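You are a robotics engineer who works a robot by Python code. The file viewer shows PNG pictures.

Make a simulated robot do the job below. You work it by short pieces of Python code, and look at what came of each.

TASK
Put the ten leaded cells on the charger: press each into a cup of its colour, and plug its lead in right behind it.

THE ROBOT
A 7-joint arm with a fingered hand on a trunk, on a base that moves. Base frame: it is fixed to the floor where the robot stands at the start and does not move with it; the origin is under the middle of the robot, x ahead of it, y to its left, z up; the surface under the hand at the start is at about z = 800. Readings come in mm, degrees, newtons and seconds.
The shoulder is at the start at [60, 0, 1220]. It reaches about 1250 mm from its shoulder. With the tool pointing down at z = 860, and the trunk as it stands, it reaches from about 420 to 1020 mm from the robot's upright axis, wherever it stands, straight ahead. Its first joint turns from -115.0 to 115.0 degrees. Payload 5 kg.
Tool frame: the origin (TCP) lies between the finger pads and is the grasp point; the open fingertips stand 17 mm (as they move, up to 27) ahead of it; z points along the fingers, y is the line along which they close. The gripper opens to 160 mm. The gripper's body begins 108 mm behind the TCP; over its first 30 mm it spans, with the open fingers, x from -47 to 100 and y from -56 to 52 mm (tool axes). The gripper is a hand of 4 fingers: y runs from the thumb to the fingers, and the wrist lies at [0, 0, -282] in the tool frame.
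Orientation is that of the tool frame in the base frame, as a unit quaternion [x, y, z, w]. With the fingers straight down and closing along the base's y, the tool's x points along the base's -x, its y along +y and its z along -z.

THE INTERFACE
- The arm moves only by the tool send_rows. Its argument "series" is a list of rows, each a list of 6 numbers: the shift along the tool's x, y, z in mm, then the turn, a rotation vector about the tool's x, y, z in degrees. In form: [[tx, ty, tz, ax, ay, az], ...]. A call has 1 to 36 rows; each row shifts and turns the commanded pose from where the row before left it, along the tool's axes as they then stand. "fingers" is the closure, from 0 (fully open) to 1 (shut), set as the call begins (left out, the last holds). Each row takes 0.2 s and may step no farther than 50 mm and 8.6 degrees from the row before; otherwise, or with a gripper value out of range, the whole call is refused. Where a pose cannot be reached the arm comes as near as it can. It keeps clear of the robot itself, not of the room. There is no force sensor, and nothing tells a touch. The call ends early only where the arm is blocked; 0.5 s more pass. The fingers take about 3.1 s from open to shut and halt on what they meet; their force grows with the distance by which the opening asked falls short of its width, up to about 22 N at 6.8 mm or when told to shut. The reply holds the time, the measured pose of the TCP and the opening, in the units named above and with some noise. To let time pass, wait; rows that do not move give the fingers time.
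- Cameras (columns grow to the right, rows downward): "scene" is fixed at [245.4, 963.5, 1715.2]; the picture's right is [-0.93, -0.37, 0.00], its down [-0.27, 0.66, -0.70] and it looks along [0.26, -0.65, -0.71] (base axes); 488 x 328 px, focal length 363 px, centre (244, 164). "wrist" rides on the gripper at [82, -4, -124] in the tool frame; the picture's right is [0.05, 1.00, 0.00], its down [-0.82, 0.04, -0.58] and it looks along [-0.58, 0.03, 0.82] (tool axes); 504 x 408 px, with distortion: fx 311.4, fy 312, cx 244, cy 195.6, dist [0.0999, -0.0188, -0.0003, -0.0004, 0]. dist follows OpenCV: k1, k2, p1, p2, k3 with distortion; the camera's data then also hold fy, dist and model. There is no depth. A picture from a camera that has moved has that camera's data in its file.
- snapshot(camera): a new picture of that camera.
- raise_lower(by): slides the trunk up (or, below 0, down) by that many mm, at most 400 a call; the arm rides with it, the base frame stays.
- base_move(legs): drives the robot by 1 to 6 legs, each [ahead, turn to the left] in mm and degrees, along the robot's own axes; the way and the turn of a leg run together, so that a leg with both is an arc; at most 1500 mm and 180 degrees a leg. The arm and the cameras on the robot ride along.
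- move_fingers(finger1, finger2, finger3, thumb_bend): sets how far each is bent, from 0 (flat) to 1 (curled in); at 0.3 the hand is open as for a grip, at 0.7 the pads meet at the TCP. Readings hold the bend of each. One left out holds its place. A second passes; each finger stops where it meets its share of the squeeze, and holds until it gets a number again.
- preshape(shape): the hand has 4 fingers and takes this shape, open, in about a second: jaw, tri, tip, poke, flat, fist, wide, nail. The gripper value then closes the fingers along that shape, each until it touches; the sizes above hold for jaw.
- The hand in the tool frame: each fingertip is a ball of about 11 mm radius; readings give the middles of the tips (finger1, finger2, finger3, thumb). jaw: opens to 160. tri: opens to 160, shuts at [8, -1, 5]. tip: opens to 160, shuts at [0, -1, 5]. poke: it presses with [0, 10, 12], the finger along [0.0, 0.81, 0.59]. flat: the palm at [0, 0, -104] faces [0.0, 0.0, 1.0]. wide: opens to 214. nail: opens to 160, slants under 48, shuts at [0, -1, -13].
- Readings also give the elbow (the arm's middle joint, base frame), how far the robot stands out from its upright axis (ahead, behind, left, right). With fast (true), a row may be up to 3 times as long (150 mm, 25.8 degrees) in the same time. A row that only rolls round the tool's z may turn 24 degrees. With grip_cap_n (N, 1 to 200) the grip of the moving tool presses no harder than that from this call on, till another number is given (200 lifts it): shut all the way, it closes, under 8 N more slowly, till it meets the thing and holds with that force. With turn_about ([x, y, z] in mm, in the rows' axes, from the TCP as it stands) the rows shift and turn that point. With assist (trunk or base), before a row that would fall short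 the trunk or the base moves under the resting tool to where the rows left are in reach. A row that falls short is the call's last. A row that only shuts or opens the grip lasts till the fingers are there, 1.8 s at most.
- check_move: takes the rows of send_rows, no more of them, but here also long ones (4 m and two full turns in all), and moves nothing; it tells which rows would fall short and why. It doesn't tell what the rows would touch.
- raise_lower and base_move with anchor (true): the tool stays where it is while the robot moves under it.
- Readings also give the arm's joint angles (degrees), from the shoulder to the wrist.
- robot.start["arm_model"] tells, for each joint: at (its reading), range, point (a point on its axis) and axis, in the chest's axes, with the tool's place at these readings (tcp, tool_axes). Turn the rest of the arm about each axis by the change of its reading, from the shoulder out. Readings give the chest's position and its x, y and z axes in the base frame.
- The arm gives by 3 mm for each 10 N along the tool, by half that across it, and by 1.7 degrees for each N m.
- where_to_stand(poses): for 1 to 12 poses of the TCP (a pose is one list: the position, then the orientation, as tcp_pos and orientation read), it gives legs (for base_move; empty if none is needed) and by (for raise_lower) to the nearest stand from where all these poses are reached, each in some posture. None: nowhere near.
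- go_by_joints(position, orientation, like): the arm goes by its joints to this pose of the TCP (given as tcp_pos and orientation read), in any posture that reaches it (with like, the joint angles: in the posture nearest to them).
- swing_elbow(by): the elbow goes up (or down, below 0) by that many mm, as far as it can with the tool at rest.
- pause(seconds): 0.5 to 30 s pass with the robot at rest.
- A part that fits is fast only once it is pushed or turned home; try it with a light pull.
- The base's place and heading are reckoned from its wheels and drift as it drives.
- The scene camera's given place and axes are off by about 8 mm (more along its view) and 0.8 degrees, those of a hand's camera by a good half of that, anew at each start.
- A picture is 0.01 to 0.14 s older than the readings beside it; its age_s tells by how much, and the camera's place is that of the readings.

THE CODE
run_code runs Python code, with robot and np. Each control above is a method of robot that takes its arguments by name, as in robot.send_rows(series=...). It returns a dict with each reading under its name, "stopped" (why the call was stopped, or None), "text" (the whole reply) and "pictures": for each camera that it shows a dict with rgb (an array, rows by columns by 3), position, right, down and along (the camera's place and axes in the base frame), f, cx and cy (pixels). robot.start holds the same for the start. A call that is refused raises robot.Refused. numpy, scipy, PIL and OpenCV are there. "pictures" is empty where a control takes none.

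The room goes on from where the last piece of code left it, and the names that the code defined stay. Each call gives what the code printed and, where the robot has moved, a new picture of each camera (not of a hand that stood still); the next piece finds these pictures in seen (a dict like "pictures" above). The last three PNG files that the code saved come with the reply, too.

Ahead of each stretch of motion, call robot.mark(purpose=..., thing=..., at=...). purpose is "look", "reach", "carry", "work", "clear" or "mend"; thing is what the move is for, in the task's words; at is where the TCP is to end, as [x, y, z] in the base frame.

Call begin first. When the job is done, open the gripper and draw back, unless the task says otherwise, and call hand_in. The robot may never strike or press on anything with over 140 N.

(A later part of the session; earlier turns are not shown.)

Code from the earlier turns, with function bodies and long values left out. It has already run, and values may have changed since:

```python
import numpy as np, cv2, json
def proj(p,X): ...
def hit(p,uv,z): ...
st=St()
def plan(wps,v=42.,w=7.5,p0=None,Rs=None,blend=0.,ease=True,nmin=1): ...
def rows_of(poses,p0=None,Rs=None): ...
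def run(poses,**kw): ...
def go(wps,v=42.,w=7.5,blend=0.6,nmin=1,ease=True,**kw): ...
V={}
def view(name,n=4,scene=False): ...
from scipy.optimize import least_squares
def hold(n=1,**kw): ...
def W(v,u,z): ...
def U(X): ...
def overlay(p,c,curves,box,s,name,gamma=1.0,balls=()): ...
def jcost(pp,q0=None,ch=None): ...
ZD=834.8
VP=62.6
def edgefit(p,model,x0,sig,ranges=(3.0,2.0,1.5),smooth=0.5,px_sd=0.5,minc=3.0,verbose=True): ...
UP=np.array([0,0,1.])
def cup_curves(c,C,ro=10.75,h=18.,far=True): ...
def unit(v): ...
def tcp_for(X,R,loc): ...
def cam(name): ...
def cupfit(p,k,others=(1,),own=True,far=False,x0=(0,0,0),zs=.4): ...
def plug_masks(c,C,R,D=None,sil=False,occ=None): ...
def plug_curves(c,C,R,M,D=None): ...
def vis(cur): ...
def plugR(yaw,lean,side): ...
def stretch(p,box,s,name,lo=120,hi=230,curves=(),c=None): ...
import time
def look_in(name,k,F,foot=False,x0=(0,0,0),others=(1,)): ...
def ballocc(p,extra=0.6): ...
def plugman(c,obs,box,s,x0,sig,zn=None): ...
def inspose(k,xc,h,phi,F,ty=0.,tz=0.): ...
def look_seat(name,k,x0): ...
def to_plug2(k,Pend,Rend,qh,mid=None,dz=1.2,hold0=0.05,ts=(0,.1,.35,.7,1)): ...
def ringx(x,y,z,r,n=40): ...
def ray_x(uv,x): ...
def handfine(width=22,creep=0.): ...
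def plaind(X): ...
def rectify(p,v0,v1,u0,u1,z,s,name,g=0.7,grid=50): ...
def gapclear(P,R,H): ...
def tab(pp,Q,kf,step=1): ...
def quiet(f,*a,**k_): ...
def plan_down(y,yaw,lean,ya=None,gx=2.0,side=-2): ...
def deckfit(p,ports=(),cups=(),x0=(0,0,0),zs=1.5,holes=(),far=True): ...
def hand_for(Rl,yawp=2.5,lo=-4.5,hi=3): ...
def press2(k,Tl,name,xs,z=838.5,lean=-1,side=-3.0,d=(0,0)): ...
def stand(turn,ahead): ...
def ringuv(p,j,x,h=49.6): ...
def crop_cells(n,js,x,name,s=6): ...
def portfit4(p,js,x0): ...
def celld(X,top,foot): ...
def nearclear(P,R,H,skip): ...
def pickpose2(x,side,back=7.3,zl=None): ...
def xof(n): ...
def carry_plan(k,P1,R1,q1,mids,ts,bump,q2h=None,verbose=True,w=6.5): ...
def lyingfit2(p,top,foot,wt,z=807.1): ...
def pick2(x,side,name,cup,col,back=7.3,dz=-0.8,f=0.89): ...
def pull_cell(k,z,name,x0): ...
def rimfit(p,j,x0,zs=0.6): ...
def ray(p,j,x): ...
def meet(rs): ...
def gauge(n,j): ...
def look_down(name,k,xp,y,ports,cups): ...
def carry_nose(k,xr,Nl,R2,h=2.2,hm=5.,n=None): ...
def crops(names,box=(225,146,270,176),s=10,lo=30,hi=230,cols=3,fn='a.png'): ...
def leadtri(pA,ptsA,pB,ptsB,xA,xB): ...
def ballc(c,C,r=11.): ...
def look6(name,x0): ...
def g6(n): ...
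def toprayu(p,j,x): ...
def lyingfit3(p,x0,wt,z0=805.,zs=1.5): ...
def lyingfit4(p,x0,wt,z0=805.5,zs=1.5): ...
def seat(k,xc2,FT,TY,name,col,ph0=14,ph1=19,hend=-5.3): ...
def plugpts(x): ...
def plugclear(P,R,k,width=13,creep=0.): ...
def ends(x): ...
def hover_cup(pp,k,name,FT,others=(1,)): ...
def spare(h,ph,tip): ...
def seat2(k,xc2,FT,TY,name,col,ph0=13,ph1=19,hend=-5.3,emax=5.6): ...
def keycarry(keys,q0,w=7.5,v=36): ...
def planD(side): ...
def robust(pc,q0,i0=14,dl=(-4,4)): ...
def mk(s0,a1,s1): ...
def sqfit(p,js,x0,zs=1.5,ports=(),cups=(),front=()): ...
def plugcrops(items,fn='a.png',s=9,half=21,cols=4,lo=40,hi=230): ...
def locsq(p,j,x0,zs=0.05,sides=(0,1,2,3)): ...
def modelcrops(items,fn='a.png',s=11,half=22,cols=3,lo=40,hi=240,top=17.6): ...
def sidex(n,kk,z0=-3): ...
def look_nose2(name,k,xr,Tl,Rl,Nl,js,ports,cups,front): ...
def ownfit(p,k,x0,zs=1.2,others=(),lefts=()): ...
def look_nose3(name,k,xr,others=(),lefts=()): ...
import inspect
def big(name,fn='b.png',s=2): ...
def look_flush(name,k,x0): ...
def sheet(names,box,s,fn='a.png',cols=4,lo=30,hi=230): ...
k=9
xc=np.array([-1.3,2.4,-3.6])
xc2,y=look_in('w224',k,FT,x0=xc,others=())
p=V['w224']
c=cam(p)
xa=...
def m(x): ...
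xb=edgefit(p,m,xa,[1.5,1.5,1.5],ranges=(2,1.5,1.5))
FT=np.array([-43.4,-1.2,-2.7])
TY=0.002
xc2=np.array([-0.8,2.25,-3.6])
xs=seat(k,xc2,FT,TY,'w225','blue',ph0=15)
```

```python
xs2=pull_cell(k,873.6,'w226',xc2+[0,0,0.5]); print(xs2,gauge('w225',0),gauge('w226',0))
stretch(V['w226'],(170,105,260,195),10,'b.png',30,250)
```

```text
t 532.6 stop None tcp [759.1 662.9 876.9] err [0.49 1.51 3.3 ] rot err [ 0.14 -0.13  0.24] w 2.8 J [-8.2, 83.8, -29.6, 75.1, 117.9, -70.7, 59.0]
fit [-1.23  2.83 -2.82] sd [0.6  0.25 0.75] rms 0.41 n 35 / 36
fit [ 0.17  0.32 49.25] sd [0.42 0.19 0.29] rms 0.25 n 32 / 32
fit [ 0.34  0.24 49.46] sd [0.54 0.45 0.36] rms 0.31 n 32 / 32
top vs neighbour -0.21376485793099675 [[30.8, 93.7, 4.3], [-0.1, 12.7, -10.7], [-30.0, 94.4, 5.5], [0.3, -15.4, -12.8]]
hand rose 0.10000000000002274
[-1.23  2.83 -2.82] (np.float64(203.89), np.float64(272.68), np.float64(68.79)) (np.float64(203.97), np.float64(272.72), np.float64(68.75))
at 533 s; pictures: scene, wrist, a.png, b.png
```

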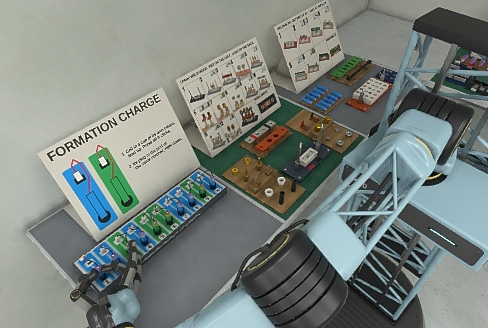

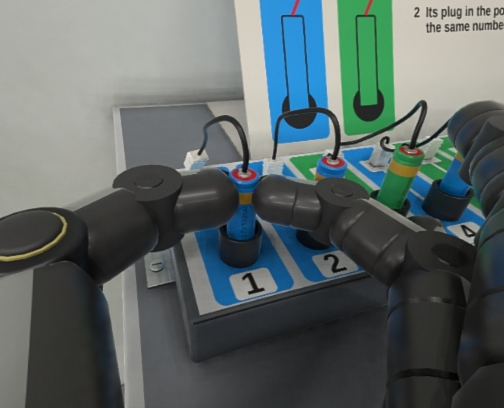

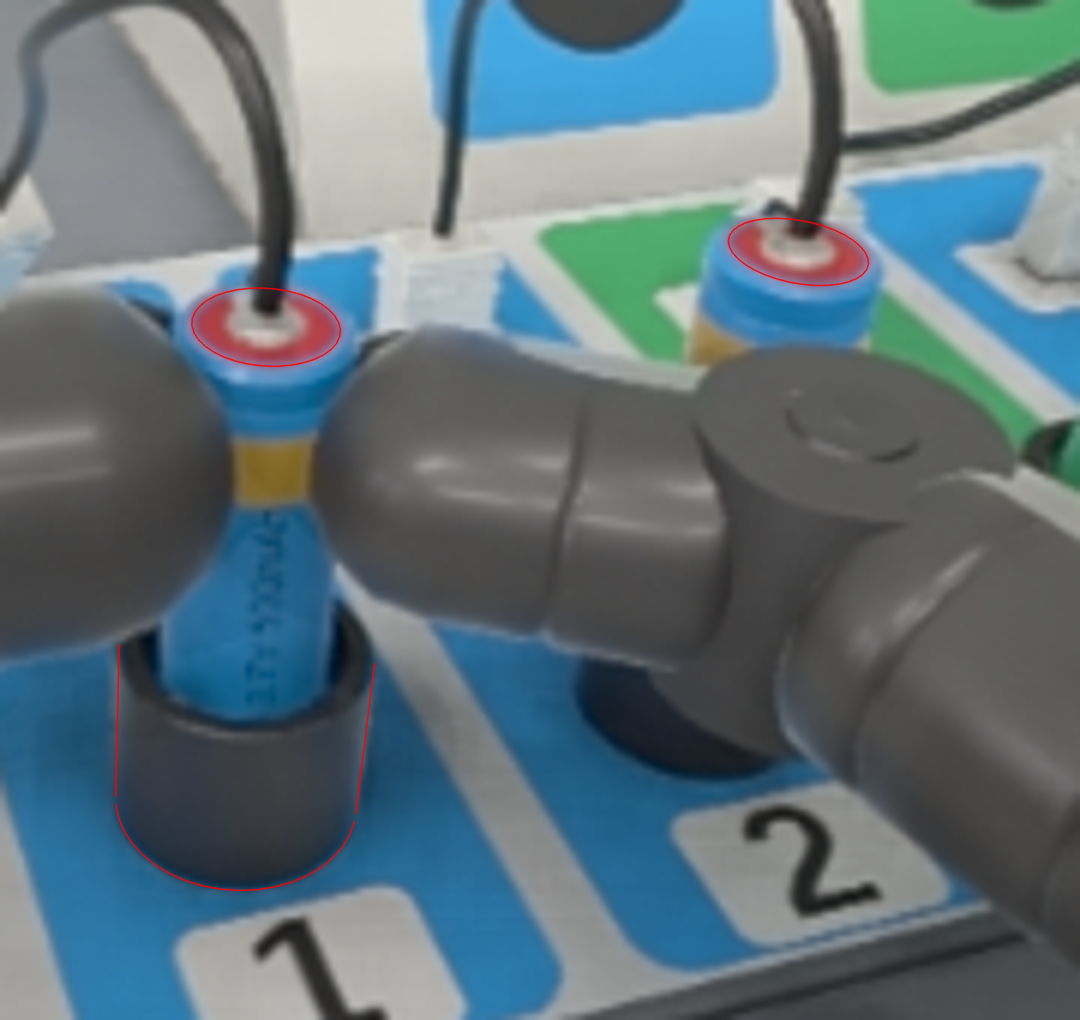

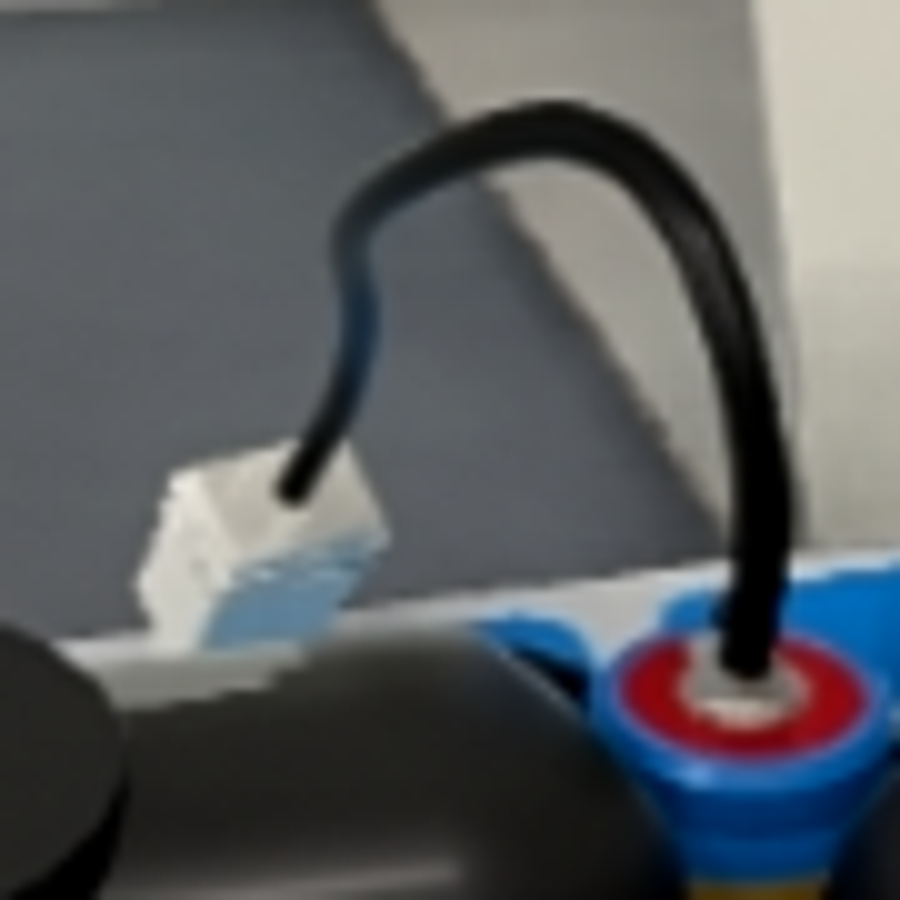

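```python
p=V['w226']; c=cam(p)
pl=U(hit(c,(199.0,154.3),856.5+xs2[2]))-xs2; print(pl-[VP,46*k,0])
pp,Q,keys=to_plug2(k,W(pl[0]-1,pl[1]+3,932),plugR(5,0,-2),[24,56,-25,75,25,45,-64],dz=0.3)
assert 'every row is in reach' in robot.check_move(series=rows_of(pp))['text']
print(np.round(Q[::3]).astype(int).tolist(),np.abs(np.diff(Q,axis=0)).max(),np.round(robust(pp,np.array(st.last['joint angles']),i0=4,dl=(-8,8))[0],1))
robot.mark(purpose='clear',thing='cell in cup %d'%(10-k),at=[float(x) for x in keys[1]])
run([(keys[0],st.R)]*5,fingers=0.86,grip_cap_n=5); assert st.last['width']>19
xs4=look_seat('w227',k,xs2)
stretch(V['w227'],(175,135,225,185),18,'b.png',60,250)
```

```text
[ 10.37   4.63 856.5 ]
27 2054 0.0 [ 23.  58. -22.  72.  25.  53. -62.] [ 28.  57. -14.  72.  17.  52. -57.] {'sign': (108, 25), 'b2': (464, 0), 'b3': (972, 1), 'leads': (16, 25), 'cups': (35, 0), 'deck': (43, 0), 'table': (45, 0), 'posts': (553, 1)}
[[-8, 84, -30, 75, 118, -71, 59], [-11, 76, -28, 86, 111, -63, 51], [-10, 64, -27, 99, 99, -49, 36], [-6, 53, -26, 107, 88, -33, 21], [-1, 47, -27, 110, 76, -16, 7], [8, 44, -24, 107, 58, 0, -4], [17, 43, -19, 102, 45, 13, -19], [23, 46, -17, 93, 34, 27, -33], [26, 51, -15, 82, 24, 41, -47], [28, 57, -14, 72, 17, 52, -57]] 6.289403041798096 [[2054.1    6.3  -13.8]
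 [  -3.6    7.5  -10.1]
 [   4.2    6.3  -18.8]]
t 535.1 stop None tcp [759.2 662.8 876.8] err [0.59 1.41 3.5 ] rot err [ 0.24 -0.03  0.19] w 22.1 J [-8.2, 83.9, -29.6, 75.0, 117.9, -70.8, 58.9]
fit [-1.61  3.05 -2.71] sd [0.61 0.24 0.75] rms 0.39 n 33 / 36
fit [ 0.2   0.15 49.24] sd [0.44 0.19 0.3 ] rms 0.23 n 32 / 32
fit [ 0.39  0.21 49.24] sd [0.58 0.48 0.39] rms 0.35 n 32 / 32
top vs neighbour 0.002159017936683938 [[29.9, 125.2, -15.2], [0.6, 21.7, -11.1], [-30.5, 120.1, -10.8], [-0.1, -23.9, -14.2]]
at 535 s; pictures: scene, wrist, a.png, b.png
```

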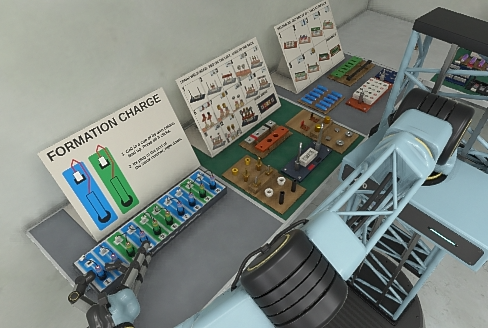

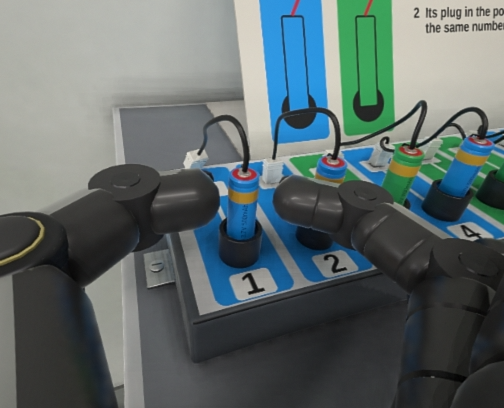

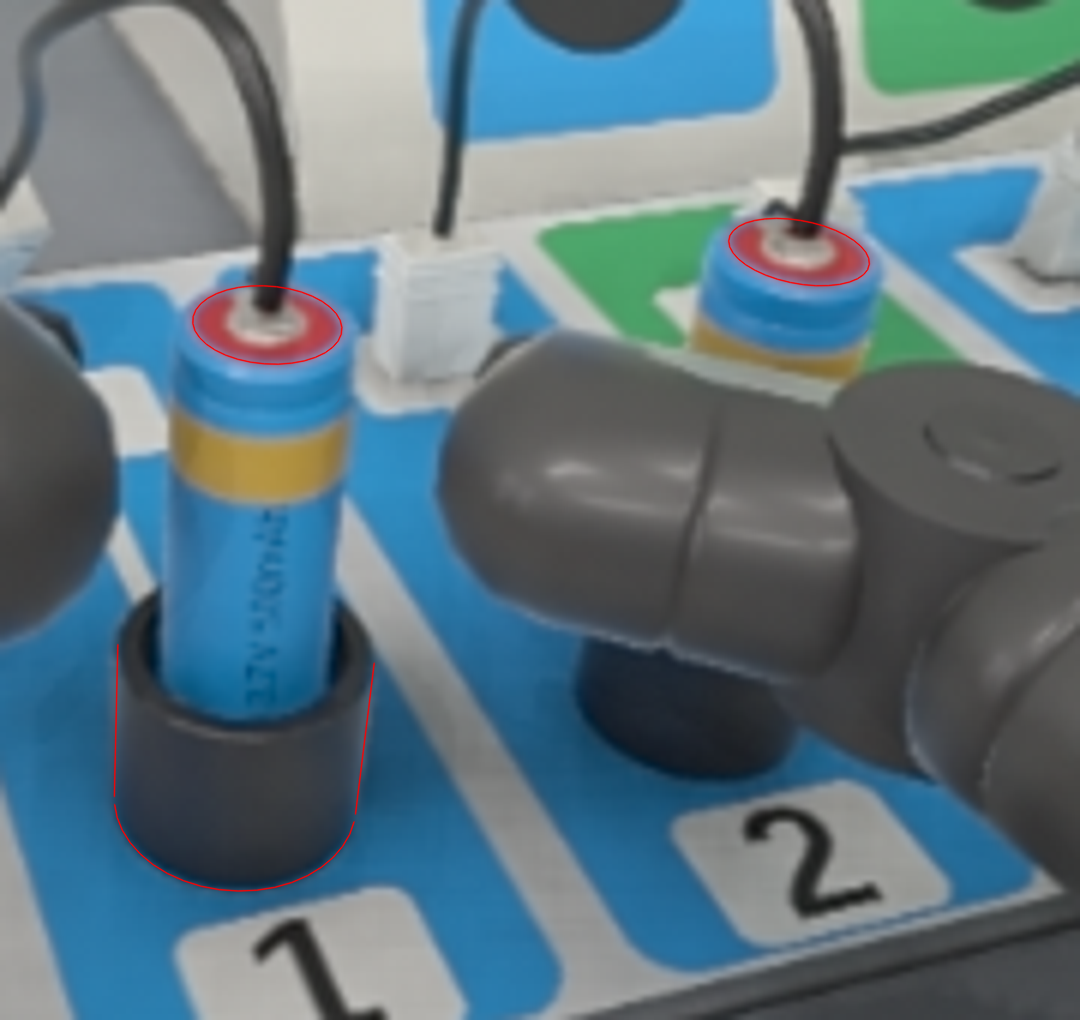

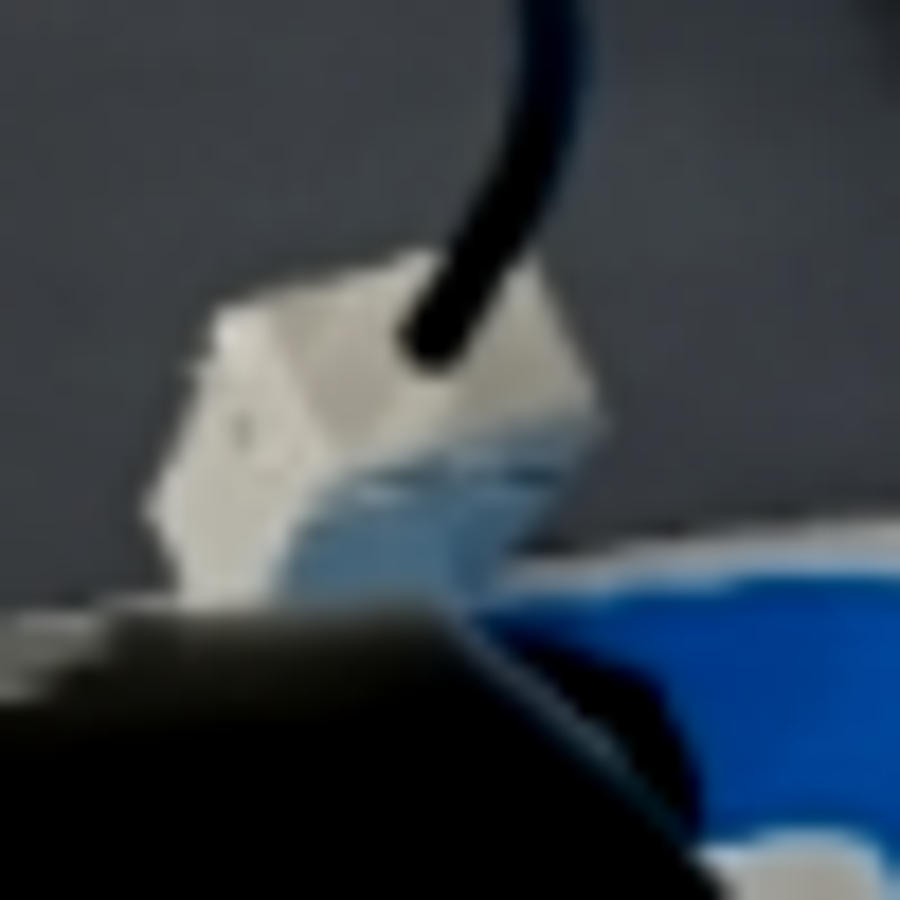

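```python
p=V['w227']; c=cam(p)
y=plugman(c,{'tfL':(335,468),'tfR':(603,405),'tbL':(238,308),'tbR':(515,245),'sbL':(148,510),'lead':(430,345)},(175,135),18,[72+xs4[0],46*k+5+xs4[1],856+xs4[2],10,-25,0],[5,5,3,10,12,10],zn=(ZD+xs4[2],0.4))
Cq,Rq=W(*y[:3]),plugR(*y[3:]); pc=vis(plug_curves(c,Cq,Rq,plug_masks(c,Cq,Rq)))
stretch(p,(175,135,225,185),18,'b.png',60,250,curves=pc,c=c)
print('nose rel port',U(plugpts(y)['nc'])-xs4-[VP,46*k,ZD],'top',y[:3]-xs4-[VP,46*k,ZD])
```

```text
[101.81 415.63 837.24  73.07 -67.58 -77.26] [ 0.3 -2.7 -2.9 -1.3  4.   0.2  0.   1.2 -0.6  2.4 -0.7  1.1  2.1  6.3 -1.3 -5.3  6.3 -3.5 -7.7]
nose rel port [20.11  9.93  3.16] top [40.82 -1.42  5.15]
at 535 s; pictures: b.png
```

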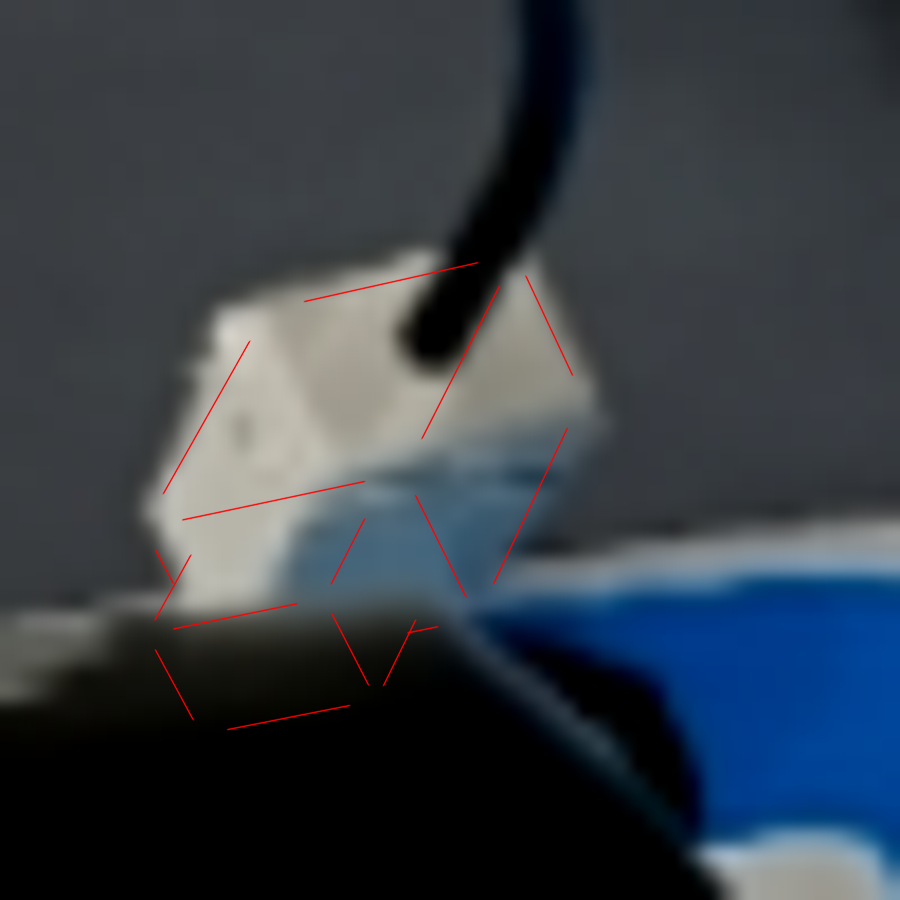

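```python
y=plugman(c,{'tfR':(335,468),'tfL':(603,405),'tbR':(238,308),'tbL':(515,245),'sbR':(148,510),'lead':(430,345)},(175,135),18,[72+xs4[0],46*k+5+xs4[1],856+xs4[2],10,-25,0],[5,5,3,10,12,10],zn=(ZD+xs4[2],0.4))
Cq,Rq=W(*y[:3]),plugR(*y[3:]); pc=vis(plug_curves(c,Cq,Rq,plug_masks(c,Cq,Rq)))
stretch(p,(175,135,225,185),18,'b.png',60,250,curves=pc,c=c)
print('nose rel port',U(plugpts(y)['nc'])-xs4-[VP,46*k,ZD],'top',y[:3]-xs4-[VP,46*k,ZD])
ys_=y.copy()
```

```text
[ 73.55 421.56 852.6   16.26 -35.89   0.24] [-1.6  0.9  0.6 -1.   0.7 -0.3  1.8 -1.4 -1.   0.6 -0.4  1.  -0.4  0.6 -0.1 -0.2  0.6 -0.9  0. ]
nose rel port [25.92  8.3   1.31] top [12.55  4.5  20.51]
at 535 s; pictures: b.png
```

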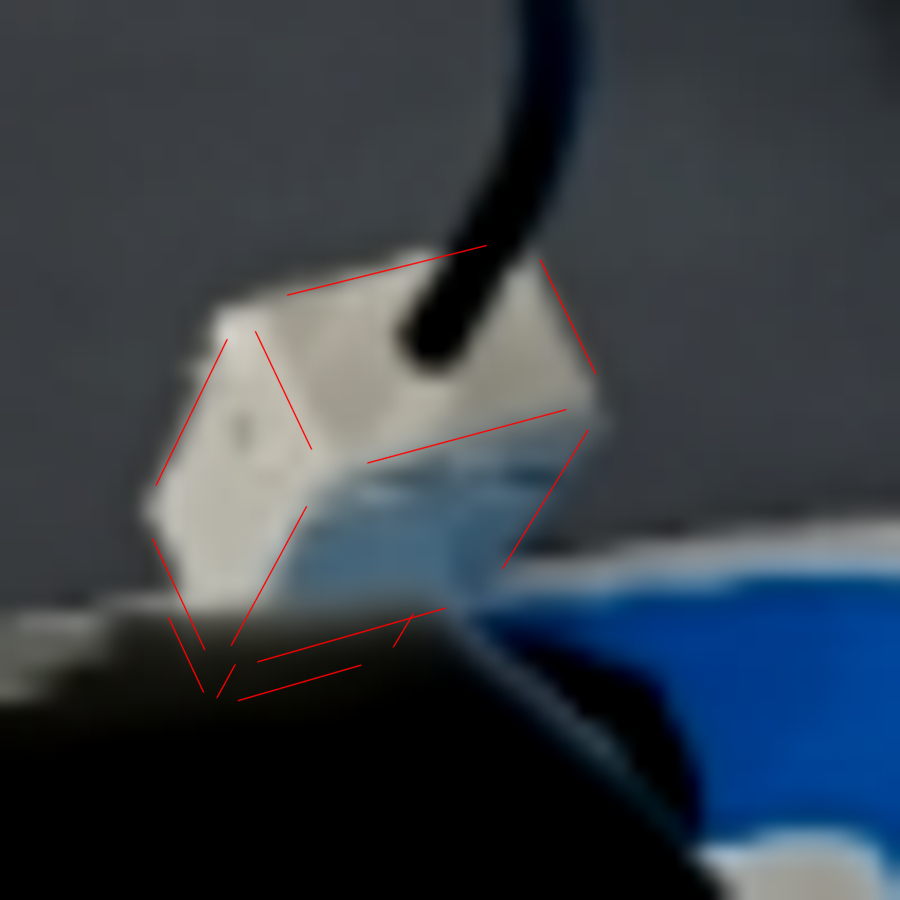

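```python
xp0=np.array([-2.3,2.3,-3.2]); yp=np.r_[ys_[:3]-xs4+xp0,ys_[3:]]
top=W(*yp[:3]); Rh=plugR(14,-20,-2); ax=-plugR(*yp[3:])[:,2]
for d_ in (60,66):
    Ph=tcp_for(top+unit(UP+0.25*ax)*d_,Rh,np.array([1.8,-2.2,-4.4])); print(U(Ph),plugclear(Ph,Rh,k,22,0))
    pp,Q,keys=to_plug2(k,Ph,Rh,[24,56,-25,75,25,35,-64],dz=0.0,mid=[W(-25,46*k+10,960),W(25,46*k+8,962)])
    print(np.round(Q[::3]).astype(int).tolist(),np.abs(np.diff(Q,axis=0)).max(),np.round(robust(pp,np.array(st.last['joint angles']),i0=4,dl=(-8,8))[0],1))
tab(pp,Q,9,2)
for ln in (-28,-32,-36):
    R_=plugR(16,ln,-3); P_=tcp_for(top,R_,np.array([1.7,-2.0,-4.3])); print(ln,plugclear(P_,R_,k,17,0),plugclear(P_,R_,k,4,1),np.round(jcost(plan([(P_,R_)],v=10,w=4,p0=Ph,Rs=Rh),q0=Q[-1])[2][-1]))
```

```text
[ 68.38 421.87 908.23] {'deck': 76.8, 'plugs': 62.7, 'cells': 55.6, 'cups': 75.8, 'arcs': 84.0, 'sign': 97.6}
27 1704 0.0 [ 15.  54. -25.  88.  21.  25. -66.] [ 19.  53. -19.  88.   8.  24. -57.] {'sign': (99, 25), 'b2': (464, 0), 'b3': (972, 1), 'leads': (-8, 25), 'cups': (34, 0), 'deck': (42, 0), 'table': (43, 0), 'posts': (553, 1)}
[[-8, 84, -30, 75, 118, -71, 59], [-11, 78, -28, 85, 111, -65, 50], [-12, 68, -28, 97, 99, -54, 35], [-10, 58, -28, 105, 88, -41, 20], [-7, 53, -29, 109, 75, -28, 5], [-2, 49, -31, 109, 59, -15, -7], [5, 47, -28, 106, 42, -4, -19], [12, 47, -24, 101, 28, 6, -32], [16, 50, -21, 95, 17, 15, -46], [19, 53, -19, 88, 8, 24, -57]] 6.105841975847795 [[1704.     6.1  -18.6]
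 [  -3.5    6.9  -16.4]
 [   4.1    5.5  -21.3]]
[ 67.68 421.67 914.18] {'deck': 82.7, 'plugs': 68.4, 'cells': 58.3, 'cups': 80.3, 'arcs': 89.7, 'sign': 101.0}
27 1704 0.0 [ 15.  54. -25.  88.  20.  25. -66.] [ 19.  53. -19.  88.   9.  24. -57.] {'sign': (102, 25), 'b2': (464, 0), 'b3': (972, 1), 'leads': (-2, 25), 'cups': (34, 0), 'deck': (42, 0), 'table': (43, 0), 'posts': (553, 1)}
[[-8, 84, -30, 75, 118, -71, 59], [-11, 78, -28, 85, 110, -65, 50], [-12, 68, -28, 97, 99, -54, 35], [-10, 58, -28, 106, 88, -41, 20], [-7, 53, -29, 109, 75, -28, 5], [-2, 49, -31, 109, 59, -14, -7], [5, 47, -28, 106, 42, -4, -19], [12, 47, -24, 101, 28, 6, -32], [16, 49, -21, 95, 17, 16, -46], [19, 53, -19, 88, 9, 24, -57]] 6.083222671812557 [[1703.8    6.1  -18.8]
 [  -3.5    6.9  -16.6]
 [   4.1    5.5  -21.5]]
0 [-12. 419. 883.] [ -9.  83. -29.  76. 118. -71.  59.] el 90 sig -75 azx 57 11 leads
2 [-22. 422. 899.] [-11.  78. -28.  85. 110. -65.  50.] el 76 sig -78 azx 66 19 leads
4 [-24. 423. 923.] [-12.  71. -28.  93. 103. -58.  41.] el 61 sig -72 azx 69 21 leads
6 [-25. 424. 947.] [-11.  64. -28. 100.  95. -49.  30.] el 48 sig -67 azx 72 32 leads
8 [-25. 424. 960.] [-10.  58. -28. 106.  88. -41.  20.] el 35 sig -63 azx 79 39 leads
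10 [-21. 424. 961.] [ -8.  54. -29. 109.  80. -32.  10.] el 23 sig -58 azx 87 38 leads
12 [ -9. 423. 961.] [ -6.  51. -30. 110.  71. -23.   1.] el 13 sig -53 azx 96 32 leads
14 [  6. 423. 962.] [ -2.  49. -31. 109.  59. -14.  -7.] el 3 sig -48 azx 108 26 leads
16 [ 20. 422. 962.] [  2.  48. -29. 108.  47.  -7. -15.] el -5 sig -42 azx 120 22 leads
18 [ 32. 422. 960.] [  7.  46. -26. 105.  37.  -1. -23.] el -11 sig -36 azx 134 21 leads
20 [ 42. 422. 952.] [ 12.  47. -24. 101.  28.   6. -32.] el -17 sig -28 azx 150 21 leads
22 [ 52. 422. 940.] [ 15.  48. -22.  97.  20.  12. -41.] el -20 sig -19 azx 166 16 leads
24 [ 61. 422. 925.] [ 17.  51. -20.  92.  13.  19. -50.] el -21 sig -9 azx 182 5 leads
26 [ 68. 422. 914.] [ 19.  53. -19.  88.   9.  24. -57.] el -20 sig -2 azx 194 -2 leads
-28 {'deck': 16.8, 'plugs': 9.9, 'cells': 30.7, 'cups': 45.7, 'arcs': 18.2, 'sign': 64.0} {'deck': 17.1, 'plugs': 10.5, 'cells': 26.4, 'cups': 45.1, 'arcs': 18.2, 'sign': 67.0} [ 16.  58. -21.  92.   8.   9. -55.]
-32 {'deck': 16.6, 'plugs': 8.9, 'cells': 26.3, 'cups': 44.8, 'arcs': 13.0, 'sign': 64.6} {'deck': 16.8, 'plugs': 9.5, 'cells': 22.3, 'cups': 42.3, 'arcs': 13.0, 'sign': 67.6} [ 12.  59. -25.  94.   8.   4. -53.]
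-36 {'deck': 16.3, 'plugs': 7.9, 'cells': 21.7, 'cups': 43.9, 'arcs': 7.9, 'sign': 65.1} {'deck': 16.6, 'plugs': 8.4, 'cells': 18.3, 'cups': 39.3, 'arcs': 7.9, 'sign': 68.1} [  9.  60. -28.  96.   9.  -0. -51.]
at 535 s; pictures: none, as the robot has not moved
```

```python
assert 'every row is in reach' in robot.check_move(series=rows_of(pp))['text']
robot.mark(purpose='reach',thing='plug of the cell in cup 1',at=[float(x) for x in top+UP*(-4)])
run(pp); time.sleep(0.5)
p=view('w228',n=8,scene=True); c=cam(p)
xp,cu=sqfit(p,(9,8,7),xp0,ports=(9,))
stretch(p,(100,40,380,240),4,'b.png',0,250,curves=cu,c=c)
y=np.r_[yp[:3]-xp0+xp,yp[3:]]
Cq,Rq=W(*y[:3]),plugR(*y[3:]); pc=vis(plug_curves(c,Cq,Rq,plug_masks(c,Cq,Rq)))
uv=proj(c,Cq); box=(int(uv[0])-22,int(uv[1])-26,int(uv[0])+22,int(uv[1])+18); print(box)
stretch(p,box,22,'a.png',60,245,curves=pc,c=c)
```

```text
t 541.0 stop None tcp [823.9 649.3 916.5] err [-0.    1.5   2.32] rot err [-0.08  0.48  0.12] w 22.1 J [19.3, 52.3, -17.9, 88.2, 7.2, 24.5, -55.7]
fit [-1.35  2.36 -3.19] sd [0.21 0.06 0.31] rms 0.45 n 66 / 80
(217, 79, 261, 123)
at 541 s; pictures: scene, wrist, b.png, a.png
```

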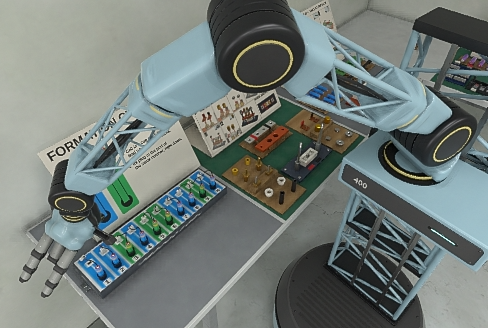

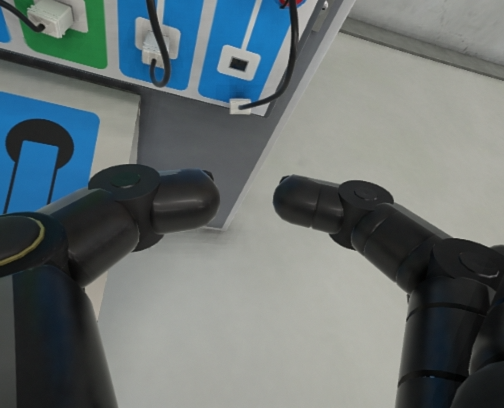

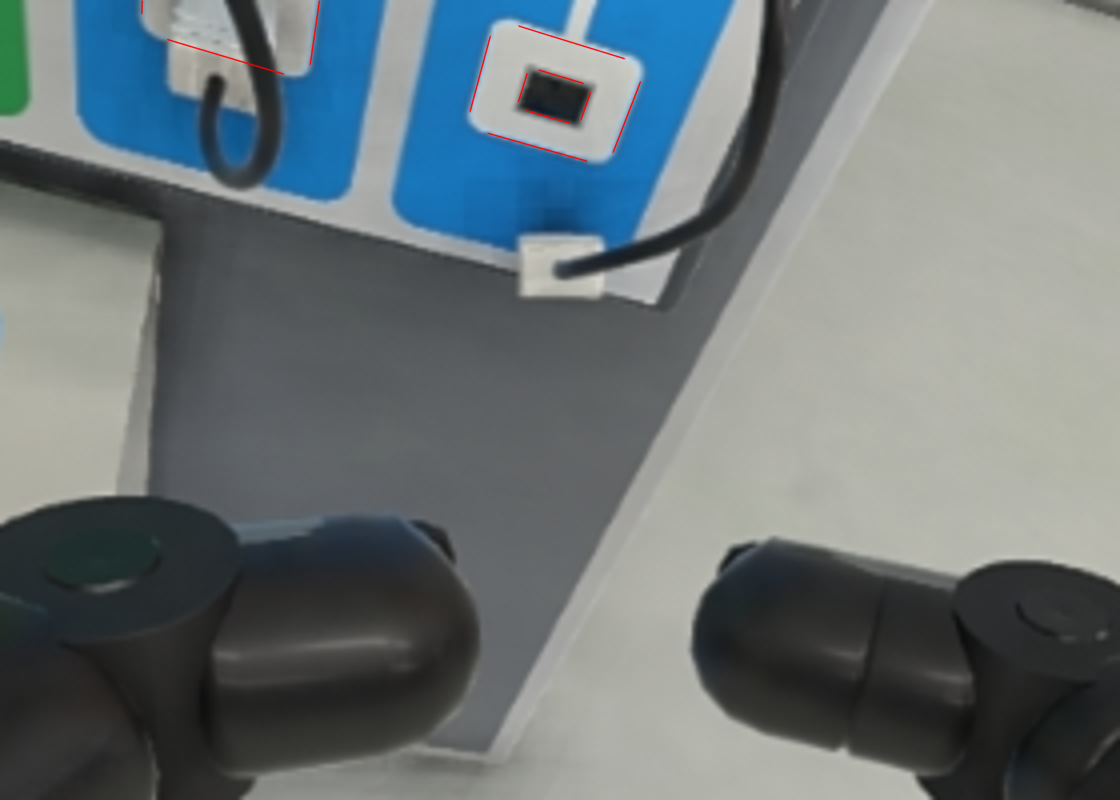

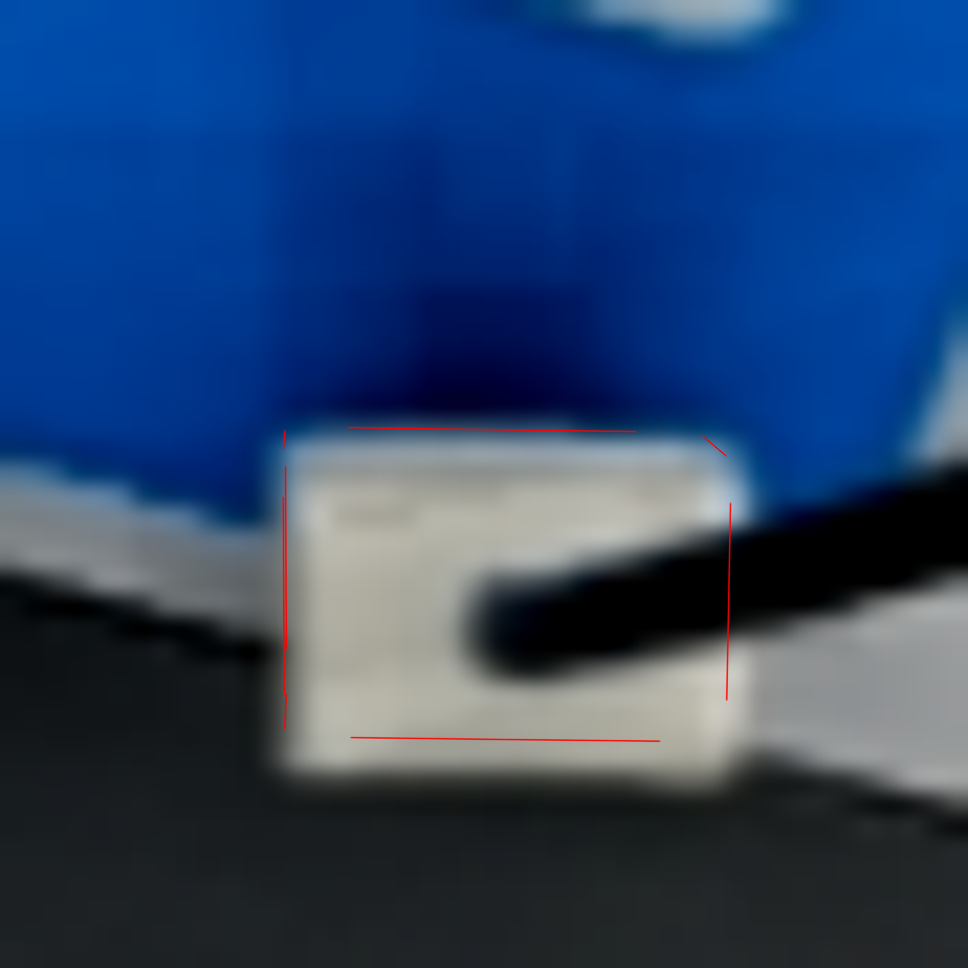

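```python
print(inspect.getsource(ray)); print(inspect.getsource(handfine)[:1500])
def rayu(n,uv,x):
    c=cam(V[n]); r=ray(c,np.array(uv,float)); 
    return r
print(rayu('w227',(200,150),0))
```

```text
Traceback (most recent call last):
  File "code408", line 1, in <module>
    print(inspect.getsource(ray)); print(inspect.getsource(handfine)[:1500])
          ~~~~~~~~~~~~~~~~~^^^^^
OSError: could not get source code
at 541 s; pictures: none, as the robot has not moved
```

```python
c1=cam(V['w227']); c2=cam(V['w228'])
def ray2(c,uv,x):
    a_=U(hit(c,np.array(uv,float),850.))-x; b_=U(hit(c,np.array(uv,float),800.))-x
    return a_,unit(b_-a_)
def interp(P,n=200):
    P=np.array(P,float); s=np.r_[0,np.cumsum(np.linalg.norm(np.diff(P,axis=0),axis=1))]; t=np.linspace(0,s[-1],n)
    return np.c_[np.interp(t,s,P[:,0]),np.interp(t,s,P[:,1])]
A1=np.array([(293,490),(330,430),(355,370),(358,300),(345,245),(375,195),(450,150),(550,125),(640,160),(710,240),(752,380),(765,500),(745,660)])/10+[170-.5,105-.5]
A2=np.vstack([np.array([(560,270),(620,258),(690,232),(735,190),(762,130),(775,60),(778,0)])/4+[100-.5,40-.5],[(294.5,30),(293.5,15),(291,0)]])
I2=interp(A2); R2_=[ray2(c2,uv,xp) for uv in I2]
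lead1=[]
for uv in A1:
    a_,d_=ray2(c1,uv,xs4); best=None
    for j,(b_,e_) in enumerate(R2_):
        M=np.array([d_,-e_]).T; t=np.linalg.lstsq(M,b_-a_,rcond=None)[0]; P1=a_+d_*t[0]; P2=b_+e_*t[1]; er=np.linalg.norm(P1-P2)
        if best is None or er<best[0]: best=(er,j,(P1+P2)/2)
    print(uv.round(1),round(best[0],2),best[1],np.round(best[2]-[VP,46*k,ZD],1)); lead1.append(best[2])
```

```text
[198.8 153.5] 0.02 99 [-32.2  13.8  45.1]
[202.5 147.5] 0.04 98 [-34.3  12.3  49.4]
[205.  141.5] 0.03 94 [-35.2  11.2  53. ]
[205.3 134.5] 0.06 21 [-9.3  4.8 44.5]
[204. 129.] 0.01 52 [-23.3   8.7  54.2]
[207. 124.] 0.18 49 [-24.5   7.3  57.2]
[214.5 119.5] 0.04 29 [-21.    2.5  57.9]
[224.5 117. ] 0.07 98 [-45.7   4.7  69. ]
[233.5 120.5] 0.07 122 [-52.    2.7  69.9]
[240.5 128.5] 0.01 148 [-56.6   0.9  68. ]
[244.7 142.5] 0.07 175 [-59.6  -0.2  62.9]
[246.  154.5] 0.03 193 [-60.6  -0.8  57.7]
[244.  170.5] 1.99 199 [-59.3  -0.   49.6]
at 541 s; pictures: none, as the robot has not moved
```

```python
def plugman2(sets,x0,sig,zn=0.4):
    """x in deck frame; sets: (cam,offset,obs,box,s)"""
    x0=np.array(x0,float)
    def res(x):
        r=[]
        for c_,xo,obs,box,s in sets:
            P=plugpts(np.r_[x[:3]+xo,x[3:]])
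            for k_,(X,Y) in obs.items():
                uv=(proj(c_,P[k_])-box+.5)*s-.5
                if X is not None: r.append((uv[0]-X)/s/.4)
                if Y is not None: r.append((uv[1]-Y)/s/.4)
        P=plugpts(x)
        if zn: r.append((min(P['nose'][2],2*P['nc'][2]-P['nose'][2])-ZD)/zn)
        return np.r_[r,(x-x0)/sig]
    so=least_squares(res,x0); print(np.round(so.x,2),np.round(so.fun,1)); return so.x
S1=(c1,xs4,{'tfR':(335,468),'tfL':(603,405),'tbR':(238,308),'tbL':(515,245),'sbR':(148,510),'lead':(430,345)},(175,135),18)
S2=(c2,xp,{'tfL':(290,490),'tfR':(738,492),'tbL':(288,768),'tbR':(735,775),'sh':(None,432),'lead':(515,630)},(217,79),22)
yd=plugman2([S1,S2],np.r_[ys_[:3]-xs4,ys_[3:]],[5,5,3,10,12,10])
y=np.r_[yd[:3]+xp,yd[3:]]; print(yd[:3]-[VP,46*k,ZD],U(plugpts(yd)['nc'])-[VP,46*k,ZD])
top=W(*(y[:3]+[-0.6,0,-0.5])); G=np.array([1.9,-2.2,-4.8]); yaw=y[3]
Rp=plugR(yaw,-32,-2.5); Ra=plugR(yaw,-30,-2.5); R1=plugR(yaw,-25,-2); ax=-plugR(*y[3:])[:,2]
P1=tcp_for(top+unit(ax*.35+UP)*38,R1,G); P2=tcp_for(top+unit(ax+0.8*UP)*17,Ra,G); P3=tcp_for(top+ax*3,Rp,G)
pa=plan([(P1,R1,22),(P2,Ra,16)],w=5,blend=0.6); pb=[(P2+(P3-P2)*t,plugR(yaw,-30-2*t,-2.5)) for t in (.35,.7,1.)]
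L1=np.array([yd[:3]+U(ax*s_)-U(np.zeros(3)) for s_ in (5,10,15,20)]+[lead1[i] for i in (3,4,7,8)])+xp
L1=np.vstack([L1[i]+(L1[i+1]-L1[i])*t for i in range(len(L1)-1) for t in (0,.33,.66)])
def leadclear(P,R,L,w=22,creep=0):
    H=handfine(w,creep); X=U(P+H[:,:3]@R.T); return round(float((np.linalg.norm(X[:,None]-L[None],axis=2)-H[:,3:4]).min()-1.3),1)
for P,R in pa+pb: print(np.round(U(P),1),leadclear(P,R,L1),np.round(R.T@(top-P),1))
print(np.round(jcost(pa+pb)[2][-1]))
```

```text
[ 75.81 418.72 855.34  16.22 -34.61   0.92] [-3.  -0.3 -0.6 -2.4 -0.8 -1.2  0.4 -2.5 -1.1  0.7 -1.7 -0.1 -0.7 -1.6 -0.8 -1.2 -0.4 -1.3 -1.2 -1.5  0.4 -1.  -1.1 -1.   0.1  0.   0.  -0.   0.1  0.1]
[13.21  4.72 20.54] [26.24  8.11  1.04]
[ 68.7 422.  906. ] 29.4 [15.4 -4.1 52.2]
[ 70.7 422.8 886.6] 17.1 [12.5 -3.7 32.6]
[ 71.5 423.  870.6] 10.6 [ 7.5 -3.3 17.3]
[ 71.6 423.1 864.6] 9.7 [ 5.1 -3.1 11.9]
[ 72.9 423.4 859.9] 9.9 [ 4.  -2.8  7.1]
[ 74.3 423.8 855.2] 9.6 [ 2.9 -2.6  2.3]
[ 75.5 424.1 851.1] 9.4 [ 1.8 -2.4 -1.8]
[ 12.  59. -25.  94.   7.   5. -51.]
at 541 s; pictures: none, as the robot has not moved
```

```python
assert 'every row is in reach' in robot.check_move(series=rows_of(pa+pb))['text']
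run(pa); run(pb,fingers=0.925); time.sleep(0.4)
p=view('w229',n=8); c=cam(p); print(st.last['fingertips'])
xq,cu=sqfit(p,(9,8),xp+[-0.6,0,-0.5],ports=(9,),cups=(),front=(),zs=1.2)
y2=np.r_[yd[:3]+xq,yd[3:]]
Cq,Rq=W(*y2[:3]),plugR(*y2[3:]); pc=vis(plug_curves(c,Cq,Rq,plug_masks(c,Cq,Rq,occ=ballocc(p))))
stretch(p,(210,145,280,205),14,'b.png',10,220,curves=pc,c=c)
stretch(p,(50,0,404,240),3,'a.png',0,250,curves=cu,c=c)
print('top in tool',st.R.T@(Cq-st.p))
```

```text
t 542.2 stop None tcp [828.5 649.2 867.9] err [0.45 1.26 3.33] rot err [-0.16  0.35 -0.08] w 22.1 J [13.8, 56.7, -22.9, 93.4, 6.0, 8.0, -52.5]
t 543.3 stop None tcp [832.3 648.9 853.5] err [0.24 1.2  2.36] rot err [-0.3  -0.12  0.  ] w 13.8 J [12.3, 58.7, -24.5, 93.7, 6.5, 4.5, -51.2]
[[30.9, 123.4, -13.8], [0.1, 15.2, -13.5], [-30.1, 120.1, -8.9], [0.7, -19.8, -15.0]]
fit [-2.43  2.05 -3.1 ] sd [0.33 0.09 0.22] rms 0.5 n 45 / 60
top in tool [ 1.92 -2.51 -2.61]
at 543 s; pictures: scene, wrist, b.png, a.png
```

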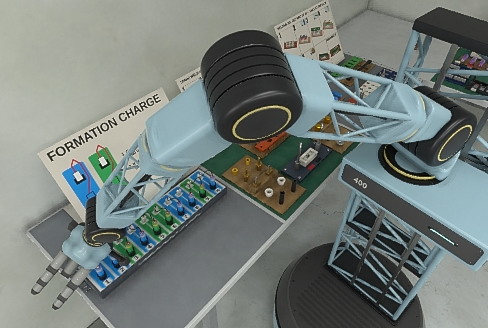

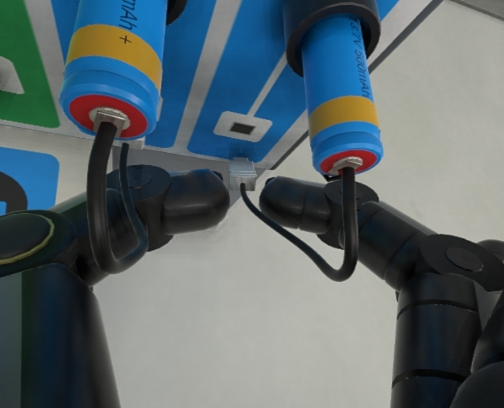

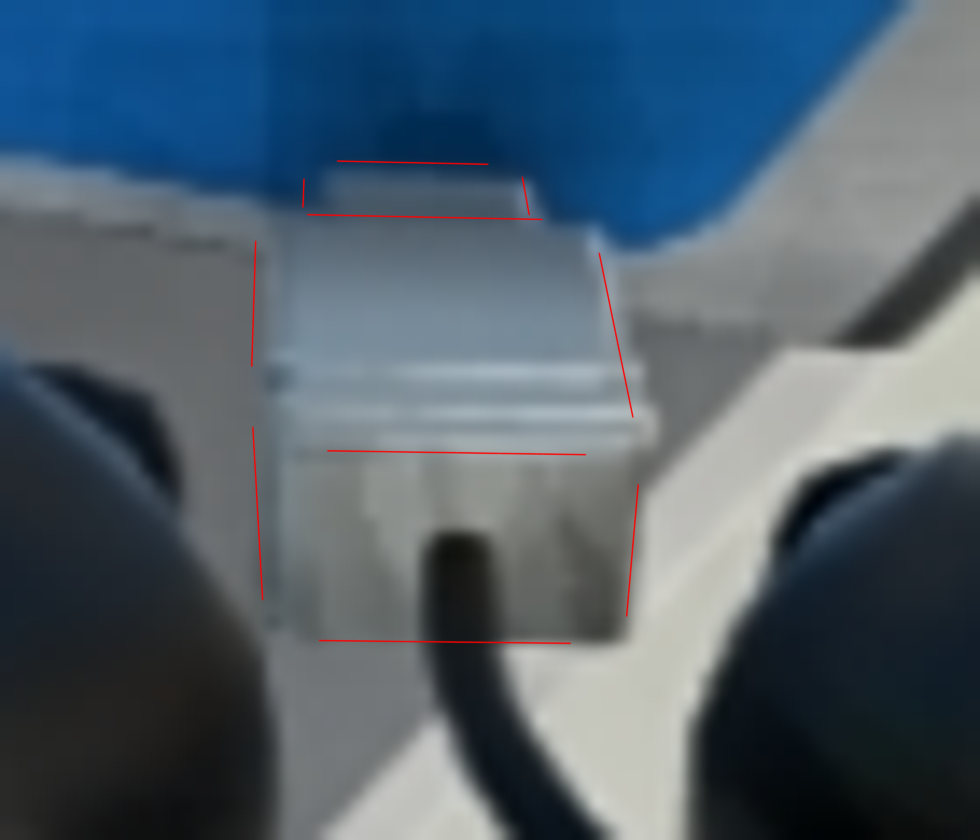

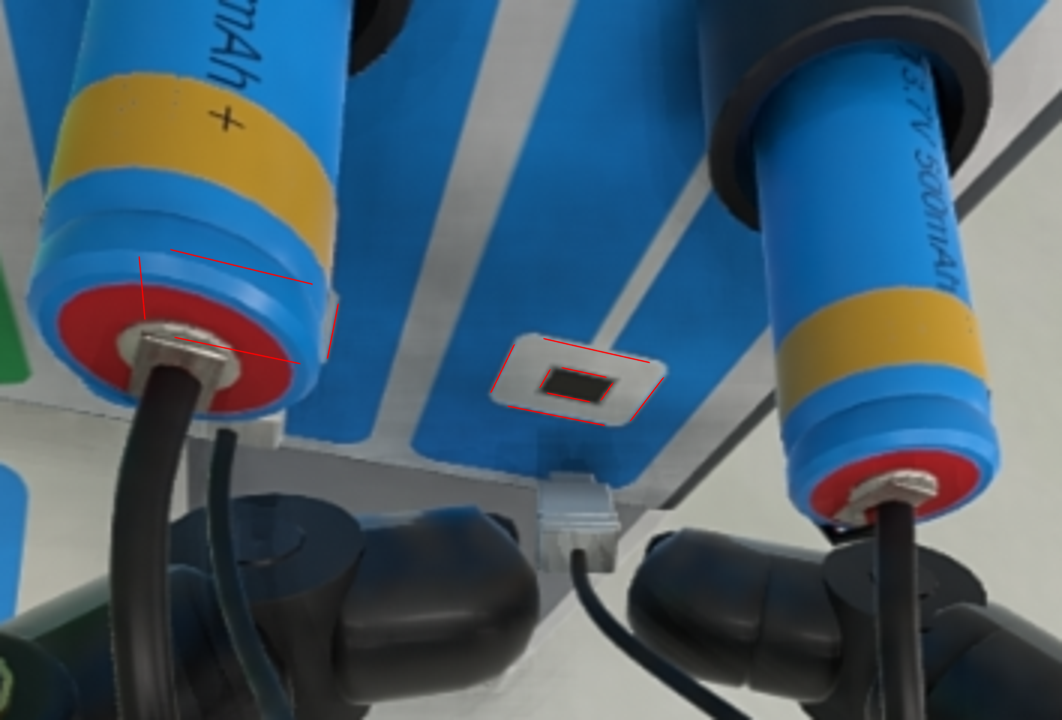

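```python
tgt=st.p+st.R@np.array([0.3,-0.2,1.9])
go([(tgt,st.R)],v=2.6,ease=False)
hold(1,fingers=1.0,grip_cap_n=5); time.sleep(0.3)
p=view('w230',n=8); c=cam(p); print(st.last['fingertips'])
xr,cu=sqfit(p,(9,),xq,ports=(9,),zs=0.6); y3=np.r_[yd[:3]+xr,yd[3:]]
stretch(p,(215,145,275,205),16,'a.png',10,200)
for n in list(V)[:14]:
    q=V[n]
    print(n,q.get('width'),None if 'tips' not in q else q['tips'].tolist())
```

```text
t 543.8 stop None tcp [833.2 650.4 853. ] err [0.38 2.84 3.64] rot err [-0.41  0.1   0.04] w 11.4 J [12.3, 58.9, -24.5, 93.7, 6.5, 4.4, -51.1]
t 544.9 stop None tcp [833.4 650.4 852.8] err [0.58 2.84 3.44] rot err [-0.41  0.1   0.04] w 3.2 J [12.3, 58.9, -24.5, 93.7, 6.5, 4.4, -51.1]
[[30.4, 113.6, -5.7], [0.3, 12.3, -10.6], [-30.0, 116.5, -8.6], [-0.7, -15.8, -13.1]]
fit [-1.75  2.25 -2.93] sd [0.6  0.24 0.42] rms 0.53 n 38 / 40
w0 None [[30.2, 89.6, 6.5], [-0.4, 90.0, 6.6], [-29.2, 89.9, 6.8], [-0.5, -91.2, 4.6]]
w1 66.8 [[29.9, 118.9, -10.3], [-0.3, 36.0, 5.5], [-29.1, 118.9, -10.8], [-0.1, -53.2, 4.8]]
S None None
w2 28.9 [[29.9, 123.7, -14.4], [-0.1, 24.0, 6.0], [-29.6, 123.8, -14.6], [0.1, -25.3, 4.3]]
w3 29.2 [[29.9, 123.7, -14.4], [-0.1, 24.0, 6.0], [-29.6, 123.8, -14.6], [0.1, -25.3, 4.3]]
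w4 9.9 [[29.9, 123.7, -14.4], [-0.9, 13.5, 5.9], [-29.6, 123.8, -14.6], [0.6, -19.9, 4.8]]
w5 0.0 [[30.9, 105.6, -1.0], [-0.1, 5.3, 6.8], [-30.2, 106.0, -0.9], [-0.1, -10.9, 3.1]]
w6 27.3 [[29.6, 123.5, -14.1], [0.4, 21.9, -12.4], [-30.3, 123.4, -14.5], [0.2, -27.6, -13.6]]
w7 20.7 [[30.6, 123.2, -14.8], [-0.4, 20.4, -12.1], [-30.2, 123.9, -15.3], [0.4, -22.4, -14.0]]
w8 8.6 [[30.0, 112.9, -6.2], [0.0, 12.8, -13.0], [-29.6, 117.3, -8.5], [-0.2, -17.5, -15.8]]
w9 6.6 [[30.7, 100.2, 1.9], [0.2, 12.6, -11.9], [-29.8, 99.9, 1.6], [0.1, -16.9, -14.4]]
w9b 6.6 [[30.7, 100.2, 1.9], [0.2, 12.6, -11.9], [-29.8, 99.9, 1.6], [0.1, -16.9, -14.4]]
w10 6.5 [[30.7, 100.2, 1.9], [0.2, 12.6, -11.9], [-29.8, 99.9, 1.6], [0.1, -16.9, -14.4]]
w11 115.0 [[29.8, 109.4, -2.6], [0.2, 12.6, -11.9], [-29.5, 109.0, -2.4], [-0.1, -16.0, -12.9]]
at 545 s; pictures: scene, wrist, a.png
```

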